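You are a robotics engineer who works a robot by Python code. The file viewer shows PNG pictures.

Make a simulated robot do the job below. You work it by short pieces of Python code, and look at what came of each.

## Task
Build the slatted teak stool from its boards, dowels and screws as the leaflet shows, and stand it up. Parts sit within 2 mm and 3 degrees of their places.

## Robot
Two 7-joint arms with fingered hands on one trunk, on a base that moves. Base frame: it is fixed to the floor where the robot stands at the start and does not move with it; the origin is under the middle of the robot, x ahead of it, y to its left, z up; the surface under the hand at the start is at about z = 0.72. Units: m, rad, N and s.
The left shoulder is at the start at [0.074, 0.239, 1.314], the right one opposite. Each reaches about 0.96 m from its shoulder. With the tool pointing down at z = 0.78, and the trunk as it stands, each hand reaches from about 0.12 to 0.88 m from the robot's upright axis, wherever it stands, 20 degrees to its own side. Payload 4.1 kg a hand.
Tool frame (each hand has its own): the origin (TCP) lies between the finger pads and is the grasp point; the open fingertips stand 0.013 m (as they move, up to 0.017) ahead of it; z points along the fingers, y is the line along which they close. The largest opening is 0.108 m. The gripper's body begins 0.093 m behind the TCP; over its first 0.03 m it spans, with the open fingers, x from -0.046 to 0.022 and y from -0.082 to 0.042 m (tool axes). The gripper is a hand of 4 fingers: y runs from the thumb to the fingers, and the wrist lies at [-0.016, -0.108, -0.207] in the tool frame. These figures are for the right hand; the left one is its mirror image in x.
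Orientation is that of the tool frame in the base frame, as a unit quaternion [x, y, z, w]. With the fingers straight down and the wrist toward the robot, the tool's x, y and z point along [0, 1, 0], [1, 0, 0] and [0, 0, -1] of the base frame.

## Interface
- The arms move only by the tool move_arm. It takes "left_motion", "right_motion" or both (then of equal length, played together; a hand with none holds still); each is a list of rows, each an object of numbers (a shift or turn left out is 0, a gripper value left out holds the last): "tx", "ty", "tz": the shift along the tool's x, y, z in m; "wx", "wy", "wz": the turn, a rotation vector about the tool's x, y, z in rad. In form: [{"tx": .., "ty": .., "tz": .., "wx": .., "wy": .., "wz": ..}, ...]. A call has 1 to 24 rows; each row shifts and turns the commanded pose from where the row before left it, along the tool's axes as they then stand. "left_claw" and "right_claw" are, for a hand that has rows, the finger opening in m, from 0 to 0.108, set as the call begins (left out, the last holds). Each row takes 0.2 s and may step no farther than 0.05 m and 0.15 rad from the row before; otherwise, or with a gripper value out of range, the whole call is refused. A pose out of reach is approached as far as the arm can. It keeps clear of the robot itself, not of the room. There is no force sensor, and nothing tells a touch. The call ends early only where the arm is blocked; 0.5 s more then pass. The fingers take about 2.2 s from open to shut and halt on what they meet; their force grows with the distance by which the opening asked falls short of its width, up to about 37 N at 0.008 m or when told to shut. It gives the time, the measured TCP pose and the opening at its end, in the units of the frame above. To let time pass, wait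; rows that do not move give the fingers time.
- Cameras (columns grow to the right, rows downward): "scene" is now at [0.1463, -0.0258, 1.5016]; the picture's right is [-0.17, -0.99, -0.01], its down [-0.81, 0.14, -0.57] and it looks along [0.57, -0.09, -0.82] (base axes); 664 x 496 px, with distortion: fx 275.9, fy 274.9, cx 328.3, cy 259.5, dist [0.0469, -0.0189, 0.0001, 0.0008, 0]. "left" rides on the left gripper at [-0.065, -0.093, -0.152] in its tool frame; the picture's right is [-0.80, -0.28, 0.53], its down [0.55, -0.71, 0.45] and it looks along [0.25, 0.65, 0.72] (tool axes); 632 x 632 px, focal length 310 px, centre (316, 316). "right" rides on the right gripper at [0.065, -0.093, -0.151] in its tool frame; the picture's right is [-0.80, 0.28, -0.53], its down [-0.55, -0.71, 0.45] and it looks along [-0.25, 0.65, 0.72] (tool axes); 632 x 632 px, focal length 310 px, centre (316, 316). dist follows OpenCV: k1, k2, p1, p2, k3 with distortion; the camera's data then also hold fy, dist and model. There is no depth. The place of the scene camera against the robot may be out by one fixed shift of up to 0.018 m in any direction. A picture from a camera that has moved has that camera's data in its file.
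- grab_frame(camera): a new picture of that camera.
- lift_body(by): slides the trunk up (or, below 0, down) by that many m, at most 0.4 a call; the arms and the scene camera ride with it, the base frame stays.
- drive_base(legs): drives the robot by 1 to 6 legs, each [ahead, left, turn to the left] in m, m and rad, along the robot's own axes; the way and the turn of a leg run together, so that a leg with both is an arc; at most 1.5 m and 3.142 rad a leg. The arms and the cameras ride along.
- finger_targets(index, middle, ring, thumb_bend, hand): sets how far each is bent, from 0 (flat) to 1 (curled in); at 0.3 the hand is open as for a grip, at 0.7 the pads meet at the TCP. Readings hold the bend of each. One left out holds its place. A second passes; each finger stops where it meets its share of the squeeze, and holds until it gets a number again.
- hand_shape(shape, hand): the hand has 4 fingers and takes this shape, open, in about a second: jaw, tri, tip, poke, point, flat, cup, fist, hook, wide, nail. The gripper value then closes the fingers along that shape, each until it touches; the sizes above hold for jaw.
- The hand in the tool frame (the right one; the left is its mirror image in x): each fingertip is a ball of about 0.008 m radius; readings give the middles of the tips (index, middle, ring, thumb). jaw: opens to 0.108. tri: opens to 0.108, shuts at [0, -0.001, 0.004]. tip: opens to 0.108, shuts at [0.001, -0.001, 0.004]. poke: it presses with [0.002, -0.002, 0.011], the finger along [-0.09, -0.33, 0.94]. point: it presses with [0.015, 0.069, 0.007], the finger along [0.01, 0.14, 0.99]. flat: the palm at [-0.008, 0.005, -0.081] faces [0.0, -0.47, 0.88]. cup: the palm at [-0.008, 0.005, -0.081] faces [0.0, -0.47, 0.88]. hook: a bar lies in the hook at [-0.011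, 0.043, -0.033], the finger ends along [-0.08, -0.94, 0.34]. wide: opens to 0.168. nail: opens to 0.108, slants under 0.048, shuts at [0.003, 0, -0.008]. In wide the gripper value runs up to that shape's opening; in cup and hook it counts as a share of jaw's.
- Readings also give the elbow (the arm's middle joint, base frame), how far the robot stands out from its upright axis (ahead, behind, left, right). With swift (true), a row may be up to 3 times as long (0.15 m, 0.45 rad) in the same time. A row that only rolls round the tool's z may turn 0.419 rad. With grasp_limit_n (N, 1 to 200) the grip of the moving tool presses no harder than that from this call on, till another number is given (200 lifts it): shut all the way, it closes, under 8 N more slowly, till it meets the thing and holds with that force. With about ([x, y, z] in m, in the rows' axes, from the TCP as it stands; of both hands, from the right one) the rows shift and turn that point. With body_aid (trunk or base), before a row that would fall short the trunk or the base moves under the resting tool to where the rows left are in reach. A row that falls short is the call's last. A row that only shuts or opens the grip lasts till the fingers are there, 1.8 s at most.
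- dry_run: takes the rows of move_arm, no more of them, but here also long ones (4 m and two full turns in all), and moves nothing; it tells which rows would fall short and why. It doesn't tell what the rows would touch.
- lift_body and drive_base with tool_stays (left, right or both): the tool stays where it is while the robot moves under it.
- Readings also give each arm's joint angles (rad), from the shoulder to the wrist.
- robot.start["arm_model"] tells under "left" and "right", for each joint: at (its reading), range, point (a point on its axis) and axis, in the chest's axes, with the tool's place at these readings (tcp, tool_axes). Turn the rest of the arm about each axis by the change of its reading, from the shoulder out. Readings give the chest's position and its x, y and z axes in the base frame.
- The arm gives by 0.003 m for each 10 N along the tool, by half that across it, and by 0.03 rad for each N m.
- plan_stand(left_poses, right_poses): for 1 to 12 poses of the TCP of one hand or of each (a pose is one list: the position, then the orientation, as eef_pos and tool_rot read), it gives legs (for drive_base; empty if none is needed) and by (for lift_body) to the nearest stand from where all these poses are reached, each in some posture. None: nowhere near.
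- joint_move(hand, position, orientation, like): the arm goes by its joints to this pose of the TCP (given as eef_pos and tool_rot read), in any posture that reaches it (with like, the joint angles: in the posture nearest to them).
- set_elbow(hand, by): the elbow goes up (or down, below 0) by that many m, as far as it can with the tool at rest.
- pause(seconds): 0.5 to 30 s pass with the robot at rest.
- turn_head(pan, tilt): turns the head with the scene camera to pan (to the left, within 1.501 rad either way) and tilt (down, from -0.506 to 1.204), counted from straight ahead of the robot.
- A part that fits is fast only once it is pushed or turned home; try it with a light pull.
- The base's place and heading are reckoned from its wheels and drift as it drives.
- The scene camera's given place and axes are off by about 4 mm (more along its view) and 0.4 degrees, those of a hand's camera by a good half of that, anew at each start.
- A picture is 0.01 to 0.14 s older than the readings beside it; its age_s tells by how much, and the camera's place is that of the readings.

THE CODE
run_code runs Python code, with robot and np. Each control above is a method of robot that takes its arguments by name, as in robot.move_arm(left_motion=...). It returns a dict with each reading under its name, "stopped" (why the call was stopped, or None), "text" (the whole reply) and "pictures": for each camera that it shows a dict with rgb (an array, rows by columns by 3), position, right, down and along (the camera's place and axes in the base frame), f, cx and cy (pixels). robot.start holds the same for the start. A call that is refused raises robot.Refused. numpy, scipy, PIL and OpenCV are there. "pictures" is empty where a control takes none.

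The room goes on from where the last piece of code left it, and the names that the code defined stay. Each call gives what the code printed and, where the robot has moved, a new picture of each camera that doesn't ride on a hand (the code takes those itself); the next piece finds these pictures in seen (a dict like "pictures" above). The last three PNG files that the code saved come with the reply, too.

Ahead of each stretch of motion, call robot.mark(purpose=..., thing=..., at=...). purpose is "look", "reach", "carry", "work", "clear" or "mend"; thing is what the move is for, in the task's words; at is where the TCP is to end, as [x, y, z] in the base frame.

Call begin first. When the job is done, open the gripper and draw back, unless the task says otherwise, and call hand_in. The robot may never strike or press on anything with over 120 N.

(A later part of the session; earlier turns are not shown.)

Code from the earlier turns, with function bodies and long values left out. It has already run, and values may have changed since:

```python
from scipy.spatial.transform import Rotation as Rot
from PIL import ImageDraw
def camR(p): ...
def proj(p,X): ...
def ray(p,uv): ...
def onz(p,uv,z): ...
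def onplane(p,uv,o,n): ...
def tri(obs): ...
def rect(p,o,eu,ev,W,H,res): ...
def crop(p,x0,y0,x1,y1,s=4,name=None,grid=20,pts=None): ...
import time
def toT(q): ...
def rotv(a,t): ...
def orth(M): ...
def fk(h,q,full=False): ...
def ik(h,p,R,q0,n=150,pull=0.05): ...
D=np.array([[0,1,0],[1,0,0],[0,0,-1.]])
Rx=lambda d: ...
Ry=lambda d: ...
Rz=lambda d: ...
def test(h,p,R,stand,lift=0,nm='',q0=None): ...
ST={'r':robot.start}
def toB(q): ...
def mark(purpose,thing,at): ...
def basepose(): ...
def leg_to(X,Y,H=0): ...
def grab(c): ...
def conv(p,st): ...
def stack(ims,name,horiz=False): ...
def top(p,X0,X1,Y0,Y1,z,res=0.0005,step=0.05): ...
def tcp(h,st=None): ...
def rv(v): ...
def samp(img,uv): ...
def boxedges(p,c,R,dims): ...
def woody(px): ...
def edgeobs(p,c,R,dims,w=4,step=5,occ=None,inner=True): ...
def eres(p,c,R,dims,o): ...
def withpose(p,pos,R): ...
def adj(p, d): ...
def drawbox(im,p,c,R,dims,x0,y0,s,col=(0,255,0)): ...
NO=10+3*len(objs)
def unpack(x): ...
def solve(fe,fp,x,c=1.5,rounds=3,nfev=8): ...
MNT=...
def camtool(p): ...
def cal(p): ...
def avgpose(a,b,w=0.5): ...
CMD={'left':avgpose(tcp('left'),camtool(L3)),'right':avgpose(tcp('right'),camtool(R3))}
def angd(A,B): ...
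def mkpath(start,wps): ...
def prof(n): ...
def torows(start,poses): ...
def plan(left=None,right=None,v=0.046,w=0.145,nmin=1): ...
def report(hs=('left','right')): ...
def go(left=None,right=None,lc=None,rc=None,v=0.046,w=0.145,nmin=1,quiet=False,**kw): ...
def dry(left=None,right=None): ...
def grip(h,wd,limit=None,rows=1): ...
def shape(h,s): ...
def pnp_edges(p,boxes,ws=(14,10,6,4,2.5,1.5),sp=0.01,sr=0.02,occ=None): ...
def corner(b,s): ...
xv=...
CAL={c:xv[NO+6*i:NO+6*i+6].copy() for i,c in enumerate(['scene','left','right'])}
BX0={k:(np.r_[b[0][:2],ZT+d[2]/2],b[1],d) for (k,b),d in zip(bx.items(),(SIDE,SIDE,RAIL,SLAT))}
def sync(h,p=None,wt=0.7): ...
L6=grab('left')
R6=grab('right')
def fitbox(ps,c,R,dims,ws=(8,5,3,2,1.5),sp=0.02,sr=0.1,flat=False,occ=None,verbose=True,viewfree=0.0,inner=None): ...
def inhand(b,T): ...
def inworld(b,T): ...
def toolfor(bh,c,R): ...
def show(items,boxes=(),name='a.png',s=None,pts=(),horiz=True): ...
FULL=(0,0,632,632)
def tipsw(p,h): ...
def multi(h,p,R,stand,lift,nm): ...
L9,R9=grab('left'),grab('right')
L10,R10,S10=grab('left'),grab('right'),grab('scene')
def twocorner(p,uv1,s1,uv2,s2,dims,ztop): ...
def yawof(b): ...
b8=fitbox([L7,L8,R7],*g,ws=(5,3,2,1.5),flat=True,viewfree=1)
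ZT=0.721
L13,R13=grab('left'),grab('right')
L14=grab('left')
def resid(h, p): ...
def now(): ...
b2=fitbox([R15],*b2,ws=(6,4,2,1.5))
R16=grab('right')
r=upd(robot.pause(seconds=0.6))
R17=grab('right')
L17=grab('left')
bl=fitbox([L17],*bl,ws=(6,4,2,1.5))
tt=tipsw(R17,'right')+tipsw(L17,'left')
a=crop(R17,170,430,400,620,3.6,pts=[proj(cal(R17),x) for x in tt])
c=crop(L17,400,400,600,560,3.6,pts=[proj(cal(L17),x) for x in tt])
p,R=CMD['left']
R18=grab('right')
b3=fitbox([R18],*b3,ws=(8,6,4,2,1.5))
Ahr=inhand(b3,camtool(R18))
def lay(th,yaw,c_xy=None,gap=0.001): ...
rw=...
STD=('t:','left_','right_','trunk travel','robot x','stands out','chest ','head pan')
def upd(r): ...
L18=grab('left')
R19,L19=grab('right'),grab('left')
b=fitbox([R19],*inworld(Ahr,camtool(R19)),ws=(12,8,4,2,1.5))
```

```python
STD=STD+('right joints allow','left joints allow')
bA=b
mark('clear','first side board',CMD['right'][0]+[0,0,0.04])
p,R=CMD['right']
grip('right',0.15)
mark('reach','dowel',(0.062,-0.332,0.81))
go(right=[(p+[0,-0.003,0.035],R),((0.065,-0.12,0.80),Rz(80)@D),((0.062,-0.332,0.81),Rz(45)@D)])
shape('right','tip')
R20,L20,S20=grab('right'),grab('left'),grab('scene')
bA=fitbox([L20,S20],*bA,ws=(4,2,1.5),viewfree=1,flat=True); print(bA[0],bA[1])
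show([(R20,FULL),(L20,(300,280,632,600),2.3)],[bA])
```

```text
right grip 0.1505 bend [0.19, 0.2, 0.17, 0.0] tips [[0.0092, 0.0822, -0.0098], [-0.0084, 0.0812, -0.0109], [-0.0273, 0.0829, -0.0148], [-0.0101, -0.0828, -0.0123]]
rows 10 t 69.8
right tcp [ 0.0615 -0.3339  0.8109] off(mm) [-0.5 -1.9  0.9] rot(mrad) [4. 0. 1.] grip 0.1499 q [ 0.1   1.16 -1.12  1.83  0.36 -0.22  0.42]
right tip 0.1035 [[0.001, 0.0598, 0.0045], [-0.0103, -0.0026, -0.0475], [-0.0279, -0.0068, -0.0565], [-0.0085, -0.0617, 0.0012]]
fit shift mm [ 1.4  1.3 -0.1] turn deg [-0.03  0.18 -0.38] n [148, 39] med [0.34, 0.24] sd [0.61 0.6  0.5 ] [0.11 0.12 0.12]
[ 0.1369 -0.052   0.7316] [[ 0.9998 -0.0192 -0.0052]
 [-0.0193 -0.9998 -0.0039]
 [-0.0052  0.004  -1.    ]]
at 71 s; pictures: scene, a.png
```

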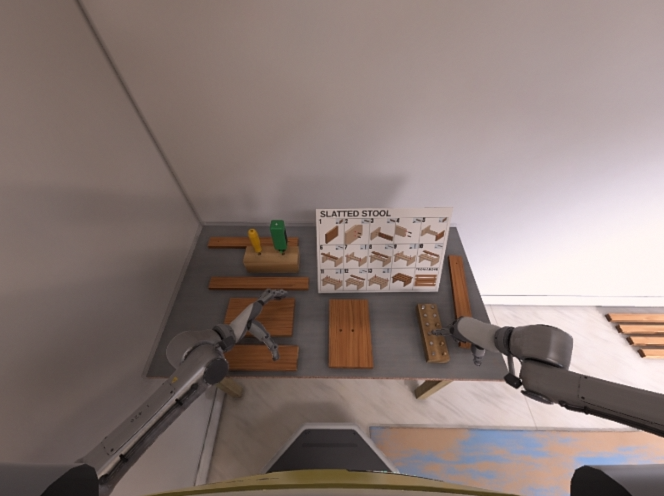

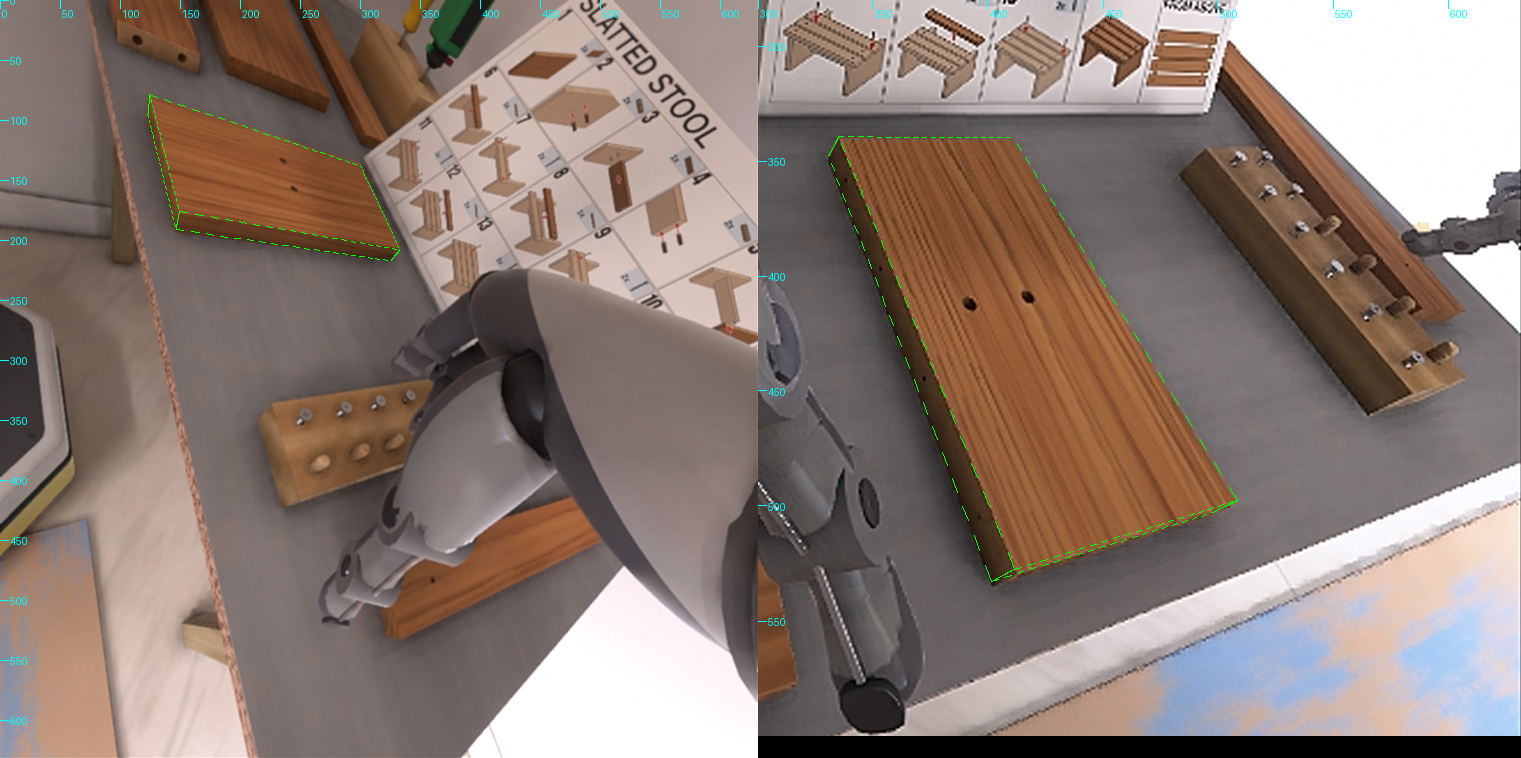

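```python
class BA:
    def __init__(s): s.x=[];s.m=[];s.sd=[];s.ix={}
    def add(s,name,val,sd,mean=None):
        val=np.atleast_1d(np.array(val,float)); i=len(s.x); s.x=list(s.x)+list(val); s.m+=list(val if mean is None else np.broadcast_to(mean,val.shape)); s.sd+=list(np.broadcast_to(sd,val.shape)); s.ix[name]=np.arange(i,i+len(val)); s.x=np.array(s.x)
    def __getitem__(s,n): return s.x[s.ix[n]]
    def run(s,blocks,c=1.5,iters=3):
        m=np.array(s.m);sd=np.array(s.sd)
        for _ in range(iters):
            H=np.diag(1/sd**2);g=(s.x-m)/sd**2; s.res=[]
            for f,ns,rob in blocks:
                vals=[s[n].copy() for n in ns]; r=f(*vals); s.res.append(r)
                if len(r)==0: continue
                idx=np.concatenate([s.ix[n] for n in ns]);J=[]
                for v in vals:
                    for k in range(len(v)):
                        v[k]+=1e-6;J.append((f(*vals)-r)/1e-6);v[k]-=1e-6
                J=np.array(J).T; w=1/(1+(r/c)**2) if rob else np.ones(len(r))
                H[np.ix_(idx,idx)]+=J.T@(J*w[:,None]); g[idx]+=J.T@(r*w)
            s.x=s.x-np.linalg.solve(H,g)
        s.C=np.linalg.inv(H)
    def err(s,n): return np.sqrt(np.diag(s.C)[s.ix[n]])
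ba=BA()
for c in CAL: ba.add('cal'+c,CAL[c],[0.012]*3+[0.006]*3 if c=='scene' else [0.002]*3+[0.003]*3,0); ba.add('bias'+c,0.0,0.3)
ba.add('zt',0.720,0.005); ba.add('s',[0.22,0.13,0.0185],[0.001,0.001,0.002]); ba.add('r',[0.26,0.07,0.018],[0.001,0.001,0.002]); ba.add('l',[0.35,0.046,0.015],[0.002,0.002,0.002])
ba.add('g0',xv[NO+18:NO+21],0.03);ba.add('g1',xv[NO+21:NO+24],0.03);ba.add('g2',[0,0,0],1e-6)
OB={}
def addobj(n,b,t,flat):
    OB[n]=(b,t,flat); ba.add('o'+n,np.zeros(6),[0.02,0.02,1e-6,1e-6,1e-6,0.1] if flat else [0.02]*3+[0.1]*3)
def objpose(n,o,dm,zt):
    b,t,flat=OB[n]; c=b[0]+o[:3]
    if flat: c=np.array([c[0],c[1],zt[0]+dm[2]/2])
    return c,rv(o[3:])@b[1],dm
for k,t in (('A','s'),('B','s'),('rail','r'),('s2','l')): addobj(k,BX0[k],t,True)
addobj('A1',(b8[0],Rz(yawof(b8))),'s',True); addobj('A1b',(np.array([0.0934,-0.1161,0]),Rz(103.05)),'s',True)
addobj('A2',(bA[0],Rz(yawof(bA))@Rx(180)),'s',True)
addobj('H1',b2,'s',False); addobj('H2',bl,'s',False)
base=['B','rail','s2']
VW={}
def addview(n,p,g,obs): 
    p.setdefault('fl',p['rgb'].astype(np.float32)); VW[n]=(p,g,obs); ba.add('v'+n,np.zeros(6),[0.0006]*3+[0.0015]*3)
for n,g in (('S0','g0'),('L0','g0'),('R0','g0'),('S1','g1'),('L1','g1'),('R1','g1'),('S3','g2'),('L3','g2'),('R3','g2'),('S4','g2'),('L4','g2'),('R4','g2'),('L5','g2')): addview(n,globals()[n],g,['A']+base)
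for n in ('L7','R7','S7','L8'): addview(n,globals()[n],'g2',['A1']+base)
for n in ('L10','L11','L12','R10','S10'): addview(n,globals()[n],'g2',['A1b']+base)
for n in ('L15','R15'): addview(n,globals()[n],'g2',['H1'])
for n in ('L17','R17'): addview(n,globals()[n],'g2',['H2'])
for n in ('L20','R20','S20'): addview(n,globals()[n],'g2',['A2']+base)
def viewpose(p,cal_,v,g):
    q=adj(p,cal_+v); Rb=rv([0,0,g[2]]); return withpose(q,Rb@q['position']+[g[0],g[1],0],Rb@camR(q))
def getview(n): p,g,_=VW[n]; return viewpose(p,ba['cal'+p['cam']],ba['v'+n],ba[g])
def getobj(n): return objpose(n,ba['o'+n],ba[OB[n][1]],ba['zt'])
def eblocks(w,inner=True):
    bl_=[];tag=[]
    for n,(p,g,obs) in VW.items():
        q=getview(n)
        for k in obs:
            o=edgeobs(q,*getobj(k),w=w,inner=inner)
            if len(o)<12: continue
            sg=0.5*np.sqrt(max(1,len(o)/60))
            bl_.append(((lambda ca,v,gg,ob,dm,zt,bi,p=p,k=k,o=o,sg=sg:(eres(viewpose(p,ca,v,gg),*objpose(k,ob,dm,zt),o)+bi[0]*o[:,7])/sg),['cal'+p['cam'],'v'+n,g,'o'+k,OB[k][1],'zt','bias'+p['cam']],True)); tag.append((n,k,len(o),sg))
    return bl_,tag
t0=time.time()
for w,c in ((6,3),(4,2),(2.5,1),(1.5,0.7)):
    bl_,tag=eblocks(w,w<5); ba.run(bl_,c=c,iters=2)
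print(time.time()-t0)
def summary():
    for n in ['zt','s','r','l','calscene','calleft','calright','biasscene','biasleft','biasright']: print(n,ba[n],ba.err(n))
summary()
print([(t[0],t[1],t[2],round(float(np.median(np.abs(r)))*t[3],2)) for t,r in zip(tag,ba.res) if np.median(np.abs(r))*t[3]>0.2])
for n,(p,g,_) in VW.items():
    if p['cam']!='scene':
        a=camtool(p); t=tcp(p['cam'],p['st']); e=camtool(adj(p,ba['v'+n]))
        print(n,'fit-cam',np.round((e[0]-a[0])*1e3,1),np.round(Rot.from_matrix(e[1]@a[1].T).as_rotvec()*1e3,1),'read-cam',np.round((t[0]-a[0])*1e3,1),np.round(Rot.from_matrix(t[1]@a[1].T).as_rotvec()*1e3,1))
```

```text
38.327858686447144
zt [0.7199] [0.0004]
s [0.2203 0.1302 0.0193] [0.0002 0.0002 0.0001]
r [0.2595 0.0696 0.0194] [0.0004 0.0001 0.0001]
l [0.3512 0.0453 0.0148] [0.0008 0.0002 0.0002]
calscene [ 0.0018  0.0083  0.0187  0.0002 -0.0056  0.0004] [0.0019 0.0016 0.0012 0.0016 0.002  0.0011]
calleft [-0.0004  0.0024 -0.0001 -0.0037 -0.0008  0.0004] [0.0004 0.0008 0.0007 0.0007 0.0007 0.0007]
calright [-0.0008  0.0028  0.001  -0.0044 -0.0015 -0.0028] [0.0004 0.0006 0.0008 0.0007 0.0008 0.0007]
biasscene [-0.6819] [0.0331]
biasleft [0.0868] [0.0489]
biasright [0.0729] [0.0495]
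[('S0', 'A', 28, np.float64(0.27)), ('S0', 'B', 29, np.float64(0.23)), ('L0', 's2', 66, np.float64(0.3)), ('R0', 'rail', 43, np.float64(0.32)), ('S1', 'A', 42, np.float64(0.42)), ('L1', 'rail', 26, np.float64(0.21)), ('L1', 's2', 72, np.float64(0.29)), ('R1', 's2', 30, np.float64(0.2)), ('S3', 'B', 20, np.float64(0.28)), ('S3', 'rail', 22, np.float64(0.23)), ('S3', 's2', 17, np.float64(0.3)), ('R3', 's2', 25, np.float64(0.2)), ('S4', 'B', 41, np.float64(0.34)), ('S4', 's2', 43, np.float64(0.26)), ('S7', 'rail', 41, np.float64(0.21)), ('R20', 'rail', 39, np.float64(0.33)), ('R20', 's2', 71, np.float64(0.49)), ('S20', 'A2', 40, np.float64(0.26)), ('S20', 'rail', 30, np.float64(0.39))]
L0 fit-cam [-0.9 -0.   0.5] [0.7 2.  1.3] read-cam [-1.3 -0.8 -0.1] [-0.6  0.9  1.8]
R0 fit-cam [0.3 0.  0.9] [ 0.7 -1.  -1.3] read-cam [ 0.1 -1.1  0.4] [ 1.1 -2.7  1.7]
L1 fit-cam [0.2 0.1 0.2] [ 0.3 -0.7 -0.5] read-cam [0.5 0.4 1.1] [-0.5 -0.2 -1.5]
R1 fit-cam [-0.7  0.3 -0.1] [0.6 2.1 0.2] read-cam [-1.3  0.7  0.7] [ 1.4  3.  -0.2]
L3 fit-cam [-0.1  0.5 -0.9] [ 0.   0.6 -0.7] read-cam [-0.5 -1.1 -1.3] [ 0.1 -0.6 -0.1]
R3 fit-cam [-0.3 -0.7  0. ] [-1.5  0.9  0.2] read-cam [ 0.4 -0.9 -1. ] [-0.1  1.  -0.6]
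L4 fit-cam [-0.6  0.1 -0.3] [-0.4  0.1  0.1] read-cam [-0.6 -0.8 -0. ] [-2.1 -1.1  1.7]
R4 fit-cam [ 0.6  0.5 -0. ] [-0.1 -0.4 -0.2] read-cam [ 0.5 -0.5  0.2] [-2.8  4.5 -2.4]
L5 fit-cam [ 0.1 -0.   1.4] [ 1.6  0.4 -1.4] read-cam [ 0.2 -1.8  0.2] [ 0.1 -0.1  0.3]
L7 fit-cam [ 0.3 -0.6 -1.1] [-1.  -0.5  0.6] read-cam [-0.2 -1.3 -0.5] [-2.5  1.3  1.7]
R7 fit-cam [-0.6  0.5 -0.6] [-1.   0.8  1.2] read-cam [ 0.1 -0.5 -1.1] [-0.8  3.4 -0.6]
L8 fit-cam [ 0.1  0.3 -0.3] [-0.2 -0.7  0. ] read-cam [-0.3 -0.2 -0.5] [-1.9 -1.1  0.4]
L10 fit-cam [-0.7 -0.6 -1. ] [-1.6  3.  -0.7] read-cam [ 0.8 -0.7  0.7] [-2.9  0.8  0.7]
L11 fit-cam [ 0.2 -0.1  0.1] [ 0.2  0.3 -0.6] read-cam [-1.9 -1.9 -0.4] [-1.1 -1.1 -1.3]
L12 fit-cam [ 1.2 -0.6  1.2] [-0.3 -1.3 -0.3] read-cam [ 2.  -1.3  0.8] [-1.1 -1.  -0.1]
R10 fit-cam [ 0.1 -0.5  0.2] [-0.  -0.3 -0.3] read-cam [ 0.  -0.9  2. ] [-1.2  2.5 -2. ]
L15 fit-cam [ 0.6  0.2 -0.4] [0.1 0.2 1.7] read-cam [ 0.8 -1.2  0.2] [-1.3  1.   1.6]
R15 fit-cam [-0.2 -0.   0.4] [ 0.7 -0.  -0.9] read-cam [0.1 0.1 0.1] [-2.7  1.6 -0.5]
L17 fit-cam [-0.2  0.1 -0.3] [0.3 1.2 0.5] read-cam [-1.1 -0.2  1.1] [-1.3 -0.1 -2.3]
R17 fit-cam [ 0.4 -0.1  0.3] [-0.  -1.3 -0.8] read-cam [-1.1  0.1  1.1] [-0.8  1.4  1.9]
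L20 fit-cam [-0.6 -0.1  0. ] [-0.3  1.4  0.1] read-cam [-1.  -1.   0.8] [-1.   0.7  0. ]
R20 fit-cam [-0.  -0.3 -0.8] [-1.   1.1 -0.3] read-cam [ 0.1 -0.6 -0.2] [-2.3  0.3 -0.6]
at 71 s; pictures: none, as the robot has not moved
```

```python
CAL={c:ba['cal'+c].copy() for c in CAL}
ZT=0.720; SIDE=[0.220,0.130,0.0192]; RAIL=[0.260,0.070,0.0192]; SLAT=[0.350,0.045,0.015]
bA=getobj('A2'); print(bA,yawof(bA)); print(getobj('B'),getobj('rail'))
stack([crop(R20,205,305,365,430,5.5),crop(L20,510,370,620,470,6.5)],'a.png',True)
stack([crop(L10,520,70,632,190,5),crop(L20,370,395,430,430,10),],'b.png',True)
```

```text
(array([ 0.1345, -0.0518,  0.7295]), array([[ 0.9999, -0.011 ,  0.    ],
       [-0.011 , -0.9999,  0.    ],
       [ 0.    , -0.    , -1.    ]]), array([0.2203, 0.1302, 0.0193])) -0.6309776351618777
(array([0.1858, 0.2418, 0.7295]), array([[ 0.0042, -1.    , -0.    ],
       [ 1.    ,  0.0042, -0.    ],
       [ 0.    , -0.    ,  1.    ]]), array([0.2203, 0.1302, 0.0193])) (array([0.0538, 0.2393, 0.7296]), array([[ 0.0204, -0.9998, -0.    ],
       [ 0.9998,  0.0204,  0.    ],
       [-0.    , -0.    ,  1.    ]]), array([0.2595, 0.0696, 0.0194]))
at 71 s; pictures: a.png, b.png
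```

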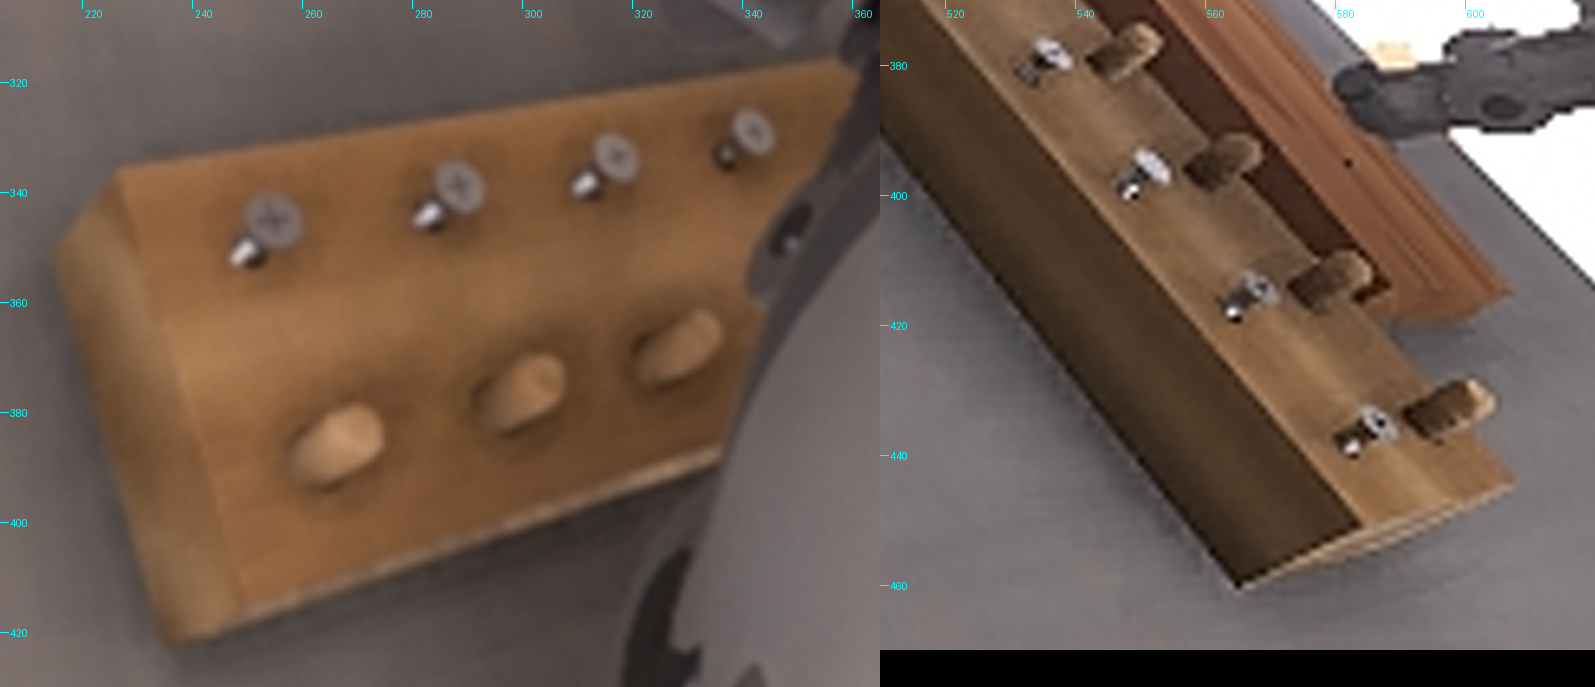

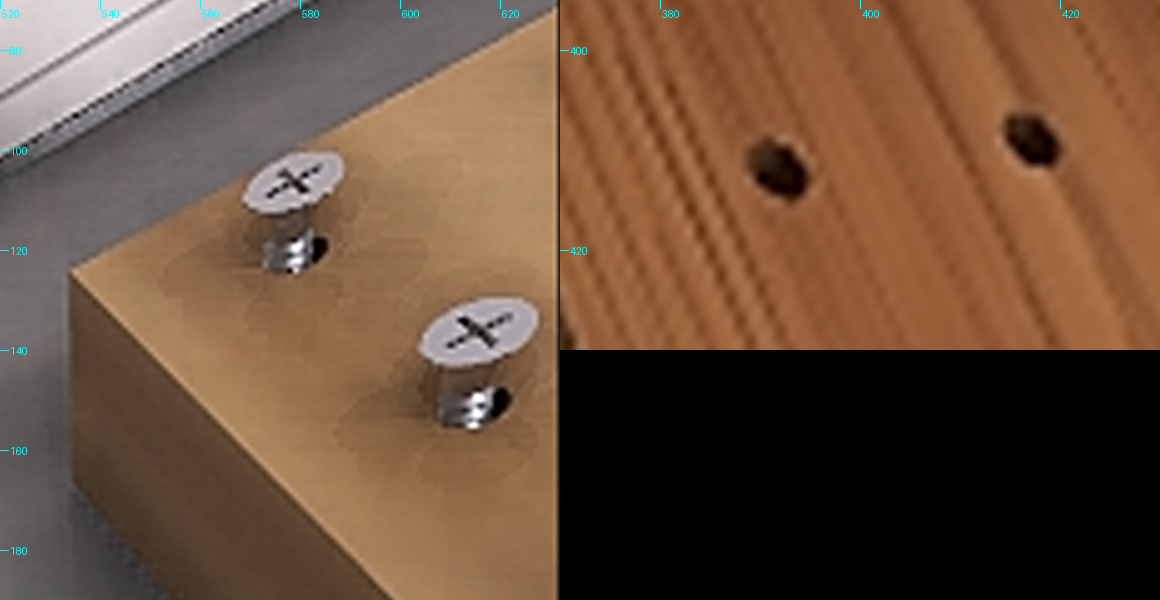

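```python
r20,l20,l10,r3=getview('R20'),getview('L20'),getview('L10'),getview('R3')
for nm,a,b in (('d1',(269.7,384.0),(602,430.8)),('d2',(303.5,374),(583.3,410.8)),('d3',(332.3,366),(566.2,392.7)),('s1',(254.6,345.2),(586.8,434.8)),('s2',(288.6,339.2),(568.6,414)),('s3',(317.1,333.6),(551.6,395.7)),('s4',(341.9,329.2),(536.2,378.2)),('FLt',(227,336),(584,450.6)),('FLb',(215,349),(565,460.6)),('FRt',(249,416.5),(607.3,444.8)),('d1b',(263.2,388.8),(594,434.5))):
    X,e=tri([(r20,a),(l20,b)]); print(nm,X,e)
def blob(p,uv,r=6,dark=True):
    g=p['rgb'].astype(float).sum(2); u0,v0=int(round(uv[0])),int(round(uv[1]))
    sub=g[v0-r:v0+r+1,u0-r:u0+r+1]; bg=np.median(np.r_[sub[0],sub[-1],sub[:,0],sub[:,-1]]); lo=sub.min()
    w=np.clip((bg-sub)/(bg-lo),0,1); w=np.clip((w-0.3)/0.4,0,1)
    from scipy.ndimage import label
    lb,n=label(w>0); k=lb[np.unravel_index(sub.argmin(),sub.shape)]; w=w*(lb==k)
    vv,uu=np.mgrid[v0-r:v0+r+1,u0-r:u0+r+1]; return np.array([(w*uu).sum(),(w*vv).sum()])/w.sum(),w.sum()
for a,b in (((236,134),(391.8,411.7)),((244.5,157),(417.2,408.9))):
    for q,uv in((r20,a),(l20,b)):
        c,ar=blob(q,uv); X=onz(q,c,ZT+0.0192); print(c,round(ar,1),X,bA[1].T@(X-bA[0]))
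for uv in ((338,359),(353.5,396.5),(372.5,444.5),(396,505)):
    c,ar=blob(l20,uv,3); X=onplane(l20,c,bA[0]-bA[1][:,1]*0.065,bA[1][:,1]); print(c,ar,bA[1].T@(X-bA[0]))
for uv in ((568.7,111),(589,101.5),(578.8,106),(615.5,136)): print(onz(l10,uv,0.757))
```

```text
d1 [ 0.0573 -0.3244  0.7638] [array([ 0.2, -0. ]), array([0. , 0.1])]
d2 [ 0.0876 -0.3242  0.7636] [array([ 0.2, -0.1]), array([0. , 0.1])]
d3 [ 0.1177 -0.3245  0.7631] [array([ 0.1, -0. ]), array([0. , 0.1])]
s1 [ 0.058  -0.2931  0.7598] [array([ 0.2, -0. ]), array([0. , 0.1])]
s2 [ 0.0884 -0.2935  0.7598] [array([ 0.1, -0. ]), array([0. , 0.1])]
s3 [ 0.1184 -0.2933  0.7592] [array([-0.3,  0.1]), array([-0. , -0.2])]
s4 [ 0.1488 -0.2936  0.759 ] [array([-0.1,  0. ]), array([ 0. , -0.1])]
FLt [ 0.0435 -0.2789  0.7502] [array([-0.2,  0. ]), array([-0.1, -0.2])]
FLb [ 0.0432 -0.2775  0.7207] [array([-0.8,  0.1]), array([-0.2, -0.5])]
FRt [ 0.0423 -0.3395  0.7487] [array([ 0.1, -0. ]), array([0., 0.])]
d1b [ 0.0577 -0.3245  0.7518] [array([ 0.3, -0.1]), array([0. , 0.2])]
[235.5034 133.4292] 13.8 [ 0.1346 -0.0223  0.7392] [-0.0002 -0.0295 -0.0097]
[391.9303 412.1148] 23.2 [ 0.1344 -0.023   0.7392] [-0.0004 -0.0288 -0.0097]
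[244.6019 157.1254] 14.9 [ 0.134  -0.0606  0.7392] [-0.0004  0.0088 -0.0097]
[417.178  408.9483] 20.5 [ 0.1342 -0.0612  0.7392] [-0.0002  0.0094 -0.0097]
[338.     358.4342] 1.7673410404624277 [ 0.0864 -0.065  -0.0001]
[353.     396.5803] 1.723384030418251 [ 0.0294 -0.065   0.0003]
[372.  444.5] 2.0 [-0.0293 -0.065   0.0004]
[394.3619 505.9575] 4.87037037037037 [-0.0881 -0.065   0.0036]
[ 0.2111 -0.2912  0.757 ]
[ 0.2102 -0.2997  0.757 ]
[ 0.2109 -0.2955  0.757 ]
[ 0.1803 -0.2952  0.757 ]
at 71 s; pictures: none, as the robot has not moved
```

```python
ALLP=[p for p,_,_ in VW.values() if p['cam']!='scene']+[L6,R6,L9,R9,L13,R13,L14,R16,R18,R19,L19]
def remnt():
    for h in MNT:
        T=[];Q=[]
        for p in ALLP:
            if p['cam']==h:
                t,R=tcp(h,p['st']); T.append(R.T@(p['position']-t)); Q.append(R.T@camR(p))
        MNT[h]=(np.mean(T,0),Rot.from_matrix(np.array(Q)).mean().as_matrix()); print(h,len(T),MNT[h][0],np.std(T,0),Rot.from_matrix(MNT[h][1]).as_rotvec())
remnt()
grab0=grab
def grab(c,fuse=True):
    p=grab0(c); p['raw']=(p['position'].copy(),camR(p))
    if c!='scene' and fuse:
        a=camtool(p); t=tcp(c)
        if np.linalg.norm(a[0]-t[0])<0.004:
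            T=avgpose(a,t); m,M=MNT[c]; p=withpose(p,T[0]+T[1]@m,T[1]@M)
        else: print('picture pose and reading differ',a[0]-t[0])
    return p
DOW=[np.array([0.0574+0.0301*i,-0.3244,0.7637]) for i in range(4)]
SCR=[np.array([0.0581+0.0301*i,-0.2933,0.7597]) for i in range(6)]+[np.array([0.0574+0.0301*i,-0.3244,0.7597]) for i in (4,5)]
HOLE=[bA[0]+bA[1]@np.array([-0.0003,y,-0.0096]) for y in (-0.029,0.009)]
R45=Rz(45)@D; PIN=np.array([0.0005,-0.001,0.004])
sync('right',R20,0.6)
tg=DOW[0]-R45@PIN; tg[2]=0.7635
mark('reach','dowel',tg)
go(right=[(tg+[0,0,0.020],R45)],rc=0.022,nmin=8)
print(ST['r']['right_fingertips'])
R21=grab('right')
def cyl(im,p,c,ax,r,L,x0,y0,s,col=(0,255,0)):
    ax=np.array(ax,float);e1=np.cross(ax,[0.3,0.8,0.1]);e1/=np.linalg.norm(e1);e2=np.cross(ax,e1);t=np.linspace(0,2*np.pi,25)[:,None];d=ImageDraw.Draw(im)
    for k in (0,L):
        U=(proj(p,c+ax*k+r*(np.cos(t)*e1+np.sin(t)*e2))-[x0,y0])*s
        for i in range(0,24,2): d.line([tuple(U[i]),tuple(U[i+1])],fill=col)
def look(p,X,half=45,s=7,cyls=(),pts=(),boxes=()):
    q=cal(p);u=proj(q,X);x0,y0=round(u[0]-half),round(u[1]-half)
    im=crop(p,x0,y0,x0+2*half,y0+2*half,s,grid=10 if s>6 else 20,pts=[proj(q,x) for x in pts])
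    for c in cyls: cyl(im,q,*c,x0,y0,s)
    for b in boxes: drawbox(im,q,*b,x0,y0,s)
    return im
DN=[0,0,-1.]
look(R21,DOW[0]+[0,0,0.008],55,7,[(DOW[0],DN,0.004,0.0137),(SCR[0],DN,0.0044,0)],tipsw(R21,'right')).save('a.png')
```

```text
left 18 [-0.0644 -0.0923 -0.1521] [0.0008 0.0009 0.0007] [-0.5975 -0.8402 -2.4667]
right 15 [ 0.064  -0.0924 -0.151 ] [0.0011 0.0005 0.0005] [-0.5956  0.8398  2.4666]
rows 8 t 72.8
right tcp [ 0.0565 -0.3251  0.783 ] off(mm) [-1.9 -1.  -0.5] rot(mrad) [-0.  2.  2.] grip 0.0252 q [ 0.08  1.09 -1.12  1.76  0.34 -0.22  0.4 ]
[[0.0004, 0.018, 0.0036], [-0.0099, -0.0027, -0.0513], [-0.0275, -0.008, -0.0598], [-0.0012, -0.0196, 0.0036]]
at 73 s; pictures: scene, a.png
```

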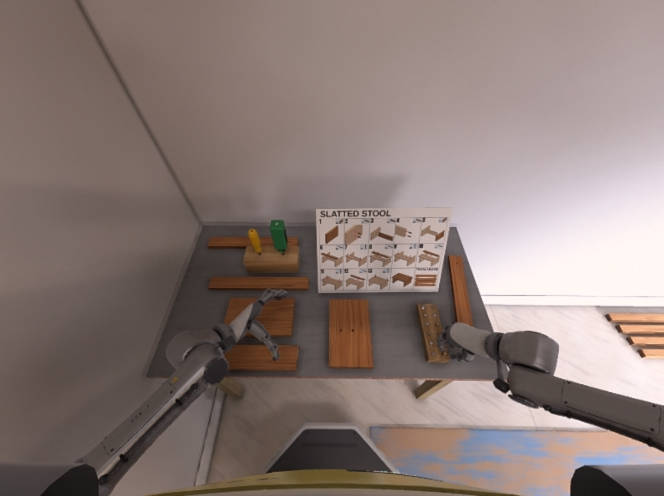

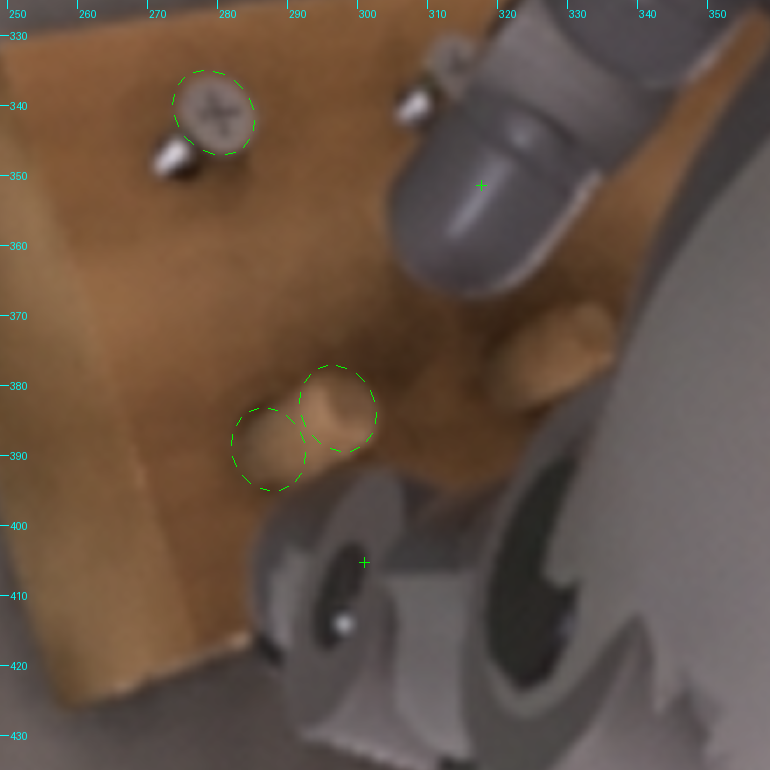

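```python
ALLP.append(R21)
def fuse(h,p,wt=0.75): CMD[h]=avgpose(CMD[h],camtool(p),wt)
fuse('right',R21)
go(right=[(tg,R45)],v=0.012)
R22=grab('right'); T0=camtool(R22)
grip('right',0.0,limit=12); report(['right'])
R23=grab('right')
mark('carry','dowel',tg+[0,0,0.035])
go(right=[(tg+[0,0,0.035],R45)],v=0.009); print(ST['r']['right_fingertips'])
R24,L24=grab('right'),grab('left')
T=camtool(R24); top_h=T0[1].T@(DOW[0]-T0[0]); print(top_h); topw=T[0]+T[1]@top_h
stack([look(R23,DOW[0],40,6,[(DOW[0],DN,0.004,0.0137)],tipsw(R23,'right')),look(R24,topw,40,6,[(topw,DN,0.004,0.03)],tipsw(R24,'right')),look(L24,topw-[0,0,0.015],30,8,[(topw,DN,0.004,0.03)],tipsw(R24,'right'))],'a.png',True)
```

```text
rows 2 t 73.7
right tcp [ 0.0609 -0.3239  0.7643] off(mm) [2.4 0.1 0.8] rot(mrad) [2. 0. 2.] grip 0.0248 q [ 0.09  1.04 -1.13  1.69  0.35 -0.19  0.38]
right grip 0.0051 bend [0.69, 0.97, 0.99, 0.68] tips [[0.0018, 0.0075, 0.0039], [-0.0098, -0.0044, -0.0576], [-0.0267, -0.0076, -0.0659], [0.0013, -0.0103, 0.0028]]
right tcp [ 0.0608 -0.3239  0.7646] off(mm) [2.3 0.1 1.1] rot(mrad) [ 2.  0. -1.] grip 0.0051 q [ 0.09  1.04 -1.13  1.69  0.34 -0.19  0.38]
rows 5 t 78.6
right tcp [ 0.0591 -0.3241  0.7987] off(mm) [ 0.7 -0.1  0.2] rot(mrad) [-0.  2. -1.] grip 0.0042 q [ 0.09  1.12 -1.11  1.8   0.34 -0.24  0.41]
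[[0.0012, 0.0096, 0.005], [-0.0096, -0.0031, -0.0618], [-0.0272, -0.0045, -0.0701], [0.0013, -0.0103, 0.0028]]
[ 0.0011 -0.0025  0.0008]
at 79 s; pictures: scene, a.png
```

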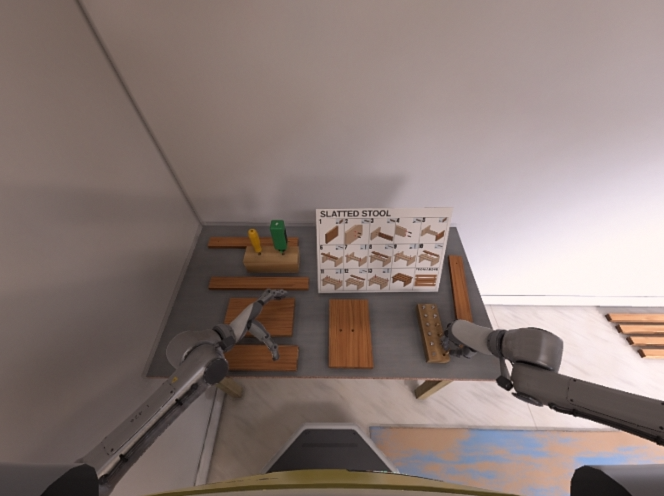

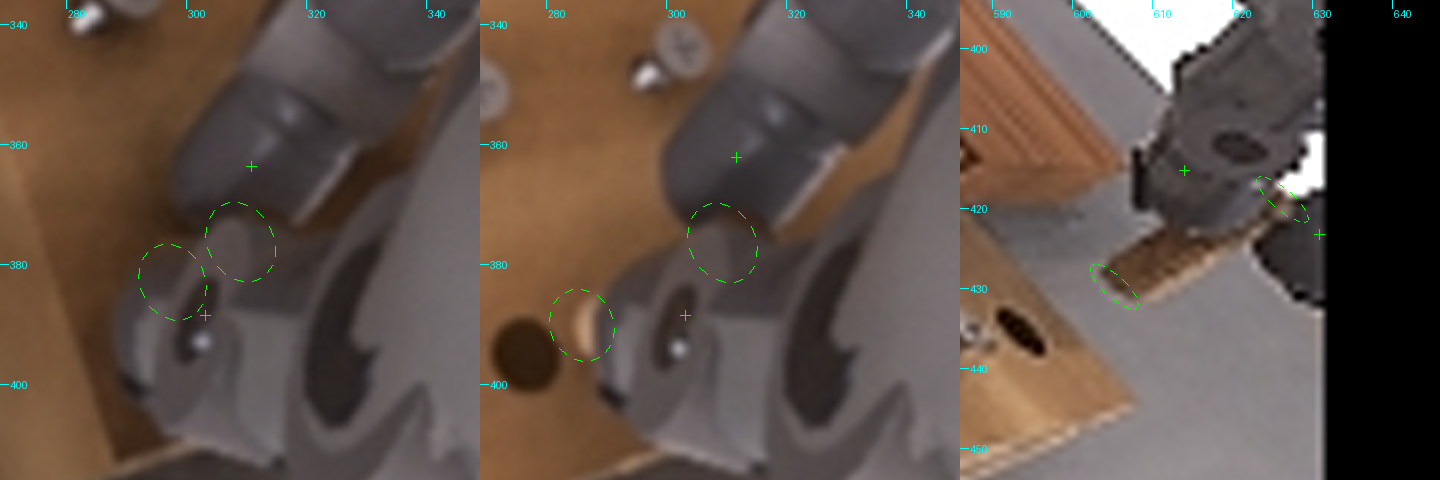

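```python
ALLP+= [R22,R23,R24]
fuse('right',R24,0.5)
tiph=np.array([0.0012,-0.0012,0.029])
tp=HOLE[0]+[0,0,0.008]-R45@tiph
mark('carry','dowel',tp-[0,0,0.02])
go(right=[((0.10,-0.17,0.805),R45),(tp+[0,-0.02,0.012],R45),(tp,R45)])
R25,L25=grab('right'),grab('left')
T=camtool(R25); tw=T[0]+T[1]@tiph; print(tw-HOLE[0])
cy=[(tw,[0,0,1.],0.004,0.028)]+[(h,DN,0.004,0) for h in HOLE]
stack([look(R25,tw,30,12,cy),look(L25,tw,30,12,cy)],'a.png',True)
```

```text
rows 9 t 81.6
right tcp [ 0.1386 -0.0235  0.7761] off(mm) [ 2.3 -0.8 -0. ] rot(mrad) [-2.  2.  2.] grip 0.0001 q [ 0.3   0.46 -1.16  1.6   0.15 -0.71  0.52]
[ 0.0017 -0.0011  0.0079]
at 82 s; pictures: scene, a.png
```

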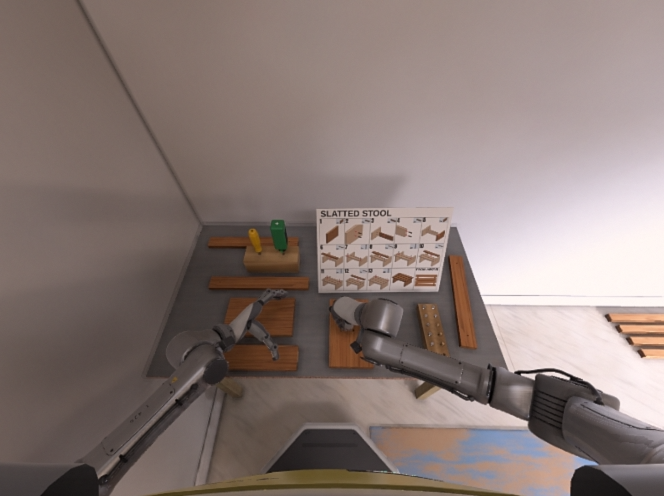

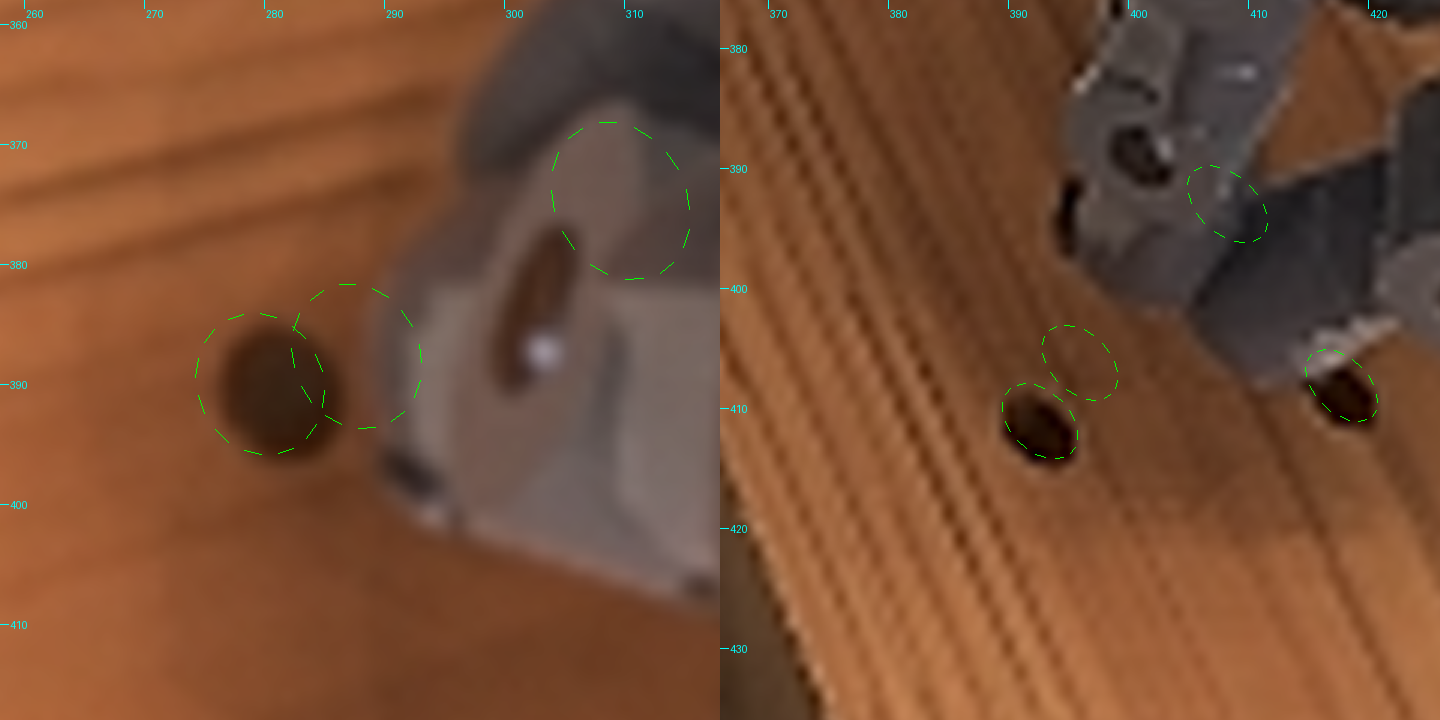

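```python
S25=grab('scene'); print(ST['r']['right_fingertips'],ST['r']['right_bend'])
stack([crop(L25,320,300,632,600,2.5),crop(S25,300,270,520,440,4)],'a.png',True)
crop(R25,*FULL,1.3,'b.png',50)
```

```text
[[0.0015, 0.0039, 0.0042], [-0.009, -0.0018, -0.0536], [-0.0271, -0.008, -0.0622], [0.0004, -0.0069, 0.0032]] [0.7, 0.95, 0.97, 0.7]
at 82 s; pictures: a.png, b.png
```

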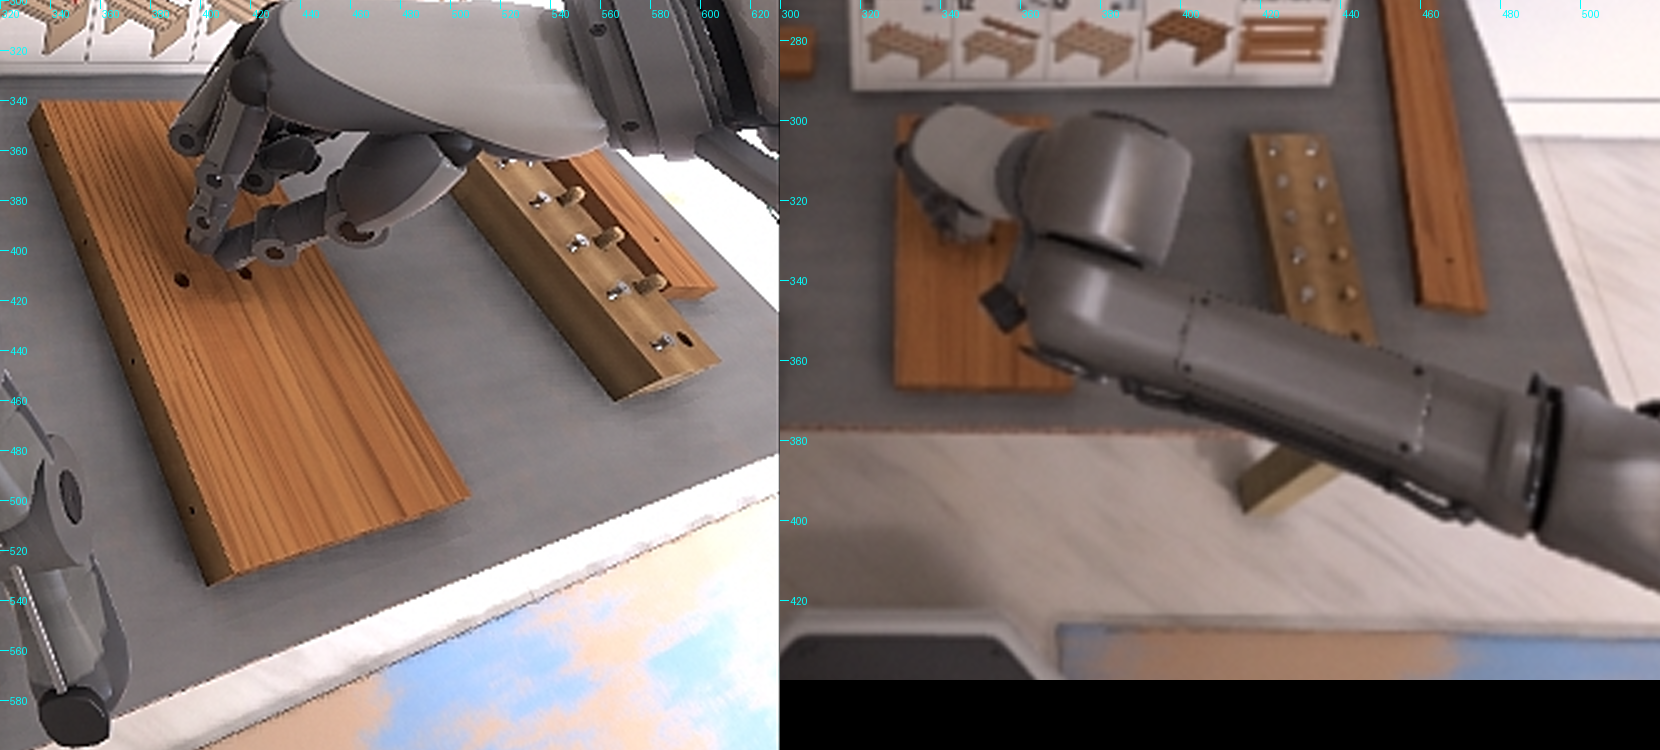

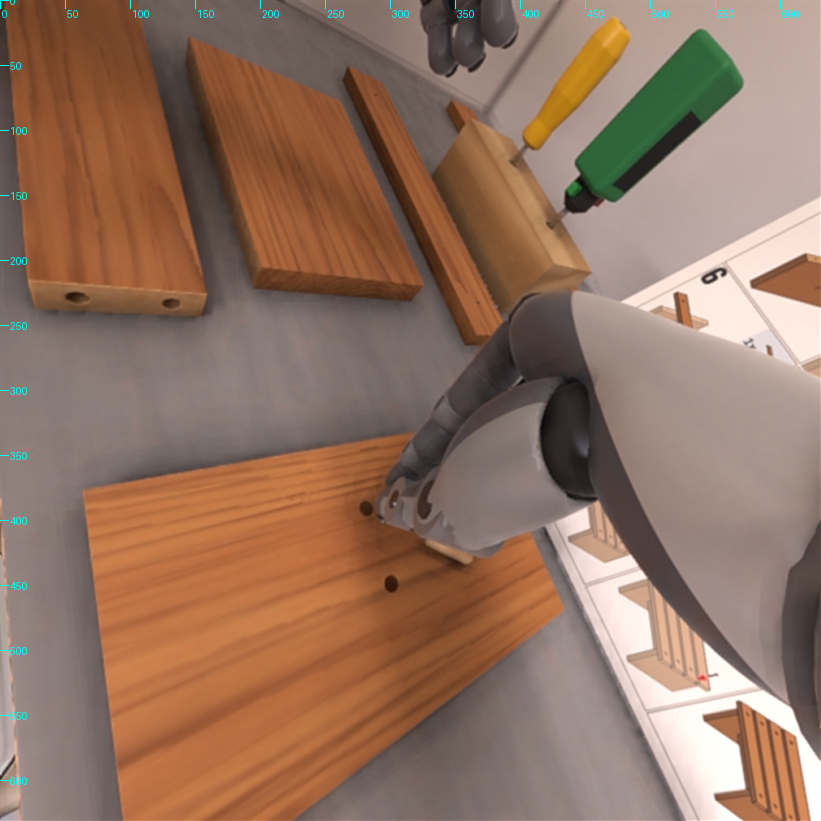

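```python
mark('mend','dowel',CMD['right'][0])
shape('right','nail')
R26,L26=grab('right'),grab('left')
stack([crop(R26,250,340,430,500,4.5),crop(L26,360,330,480,440,6.5)],'a.png',True)
```

```text
right nail 0.1037 [[-0.0005, 0.0552, 0.0046], [-0.0086, -0.0046, -0.0518], [-0.0273, -0.0075, -0.0606], [-0.0066, -0.056, 0.0033]]
at 83 s; pictures: scene, a.png
```

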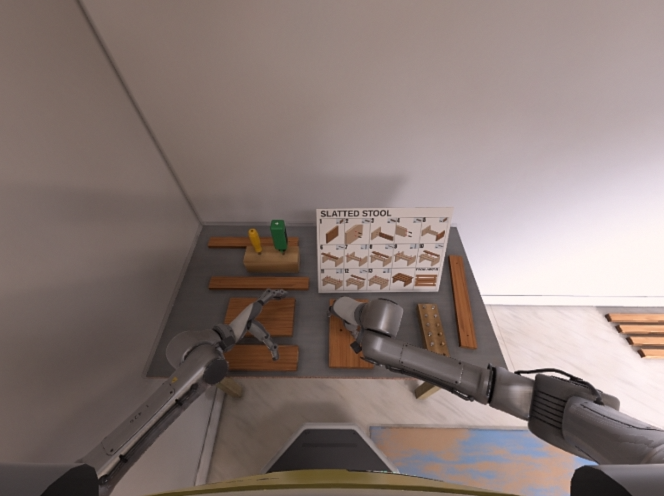

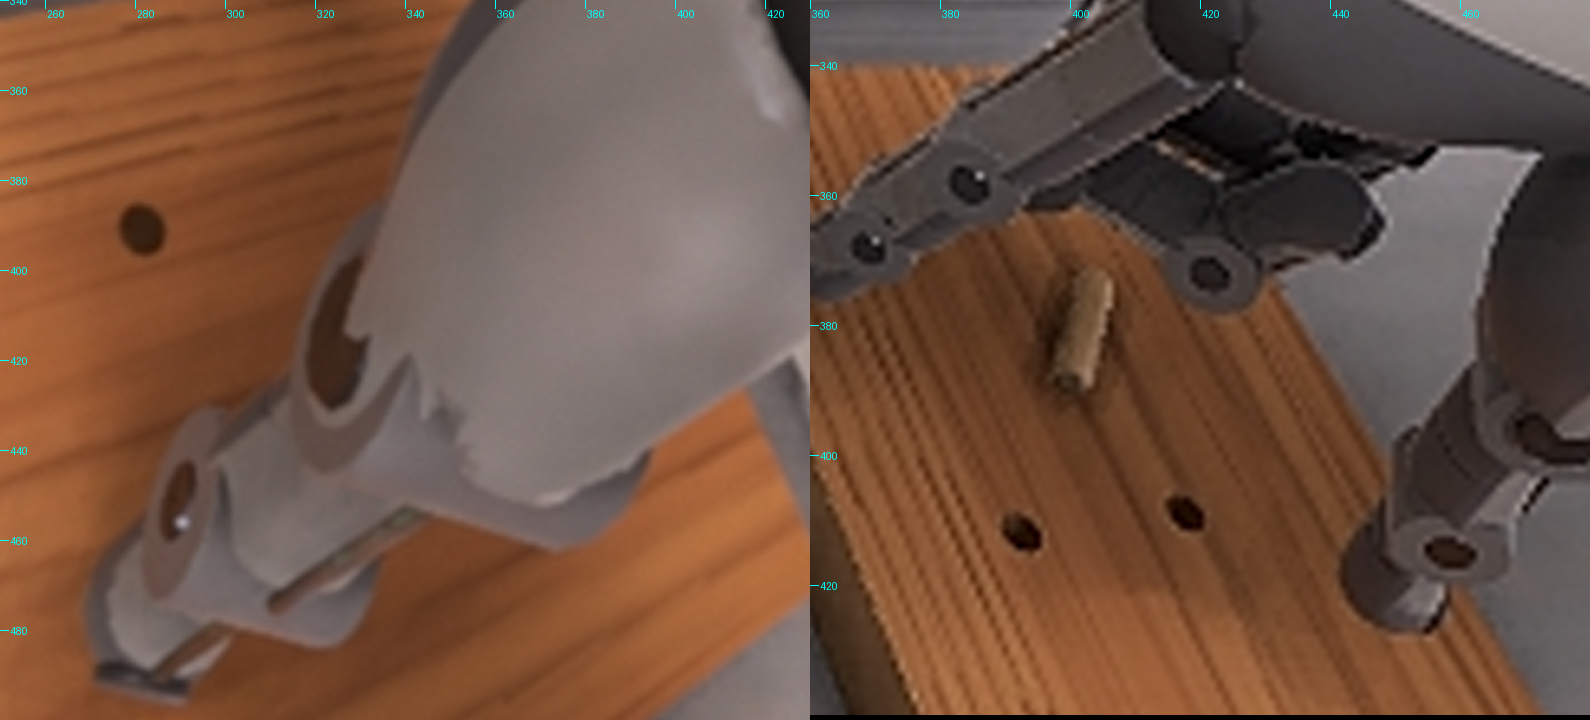

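```python
l26=cal(L26)
e1=onz(l26,(400.0,388.6),0.7432);e2=onz(l26,(403.6,373.0),0.7432);print(e1,e2,np.linalg.norm(e1-e2),np.degrees(np.arctan2(*(e2-e1)[1::-1])))
print([onz(l26,blob(l26,u)[0],0.7392) for u in ((392.5,412),(417.7,409))],HOLE)
dd=(e2-e1)/np.linalg.norm(e2-e1)
stack([look(L26,(e1+e2)/2,20,16,[(e1,dd,0.004,0.03)]),look(R25,(e1+e2)/2,32,10,[(e1,dd,0.004,0.03)])],'a.png',True)
```

```text
[ 0.1603 -0.0459  0.7432] [ 0.1825 -0.0647  0.7432] 0.029101711679322236 -40.290955484924325
[array([ 0.1332, -0.0219,  0.7392]), array([ 0.1329, -0.0597,  0.7392])] [array([ 0.1345, -0.0228,  0.7391]), array([ 0.1341, -0.0608,  0.7391])]
at 83 s; pictures: a.png
```

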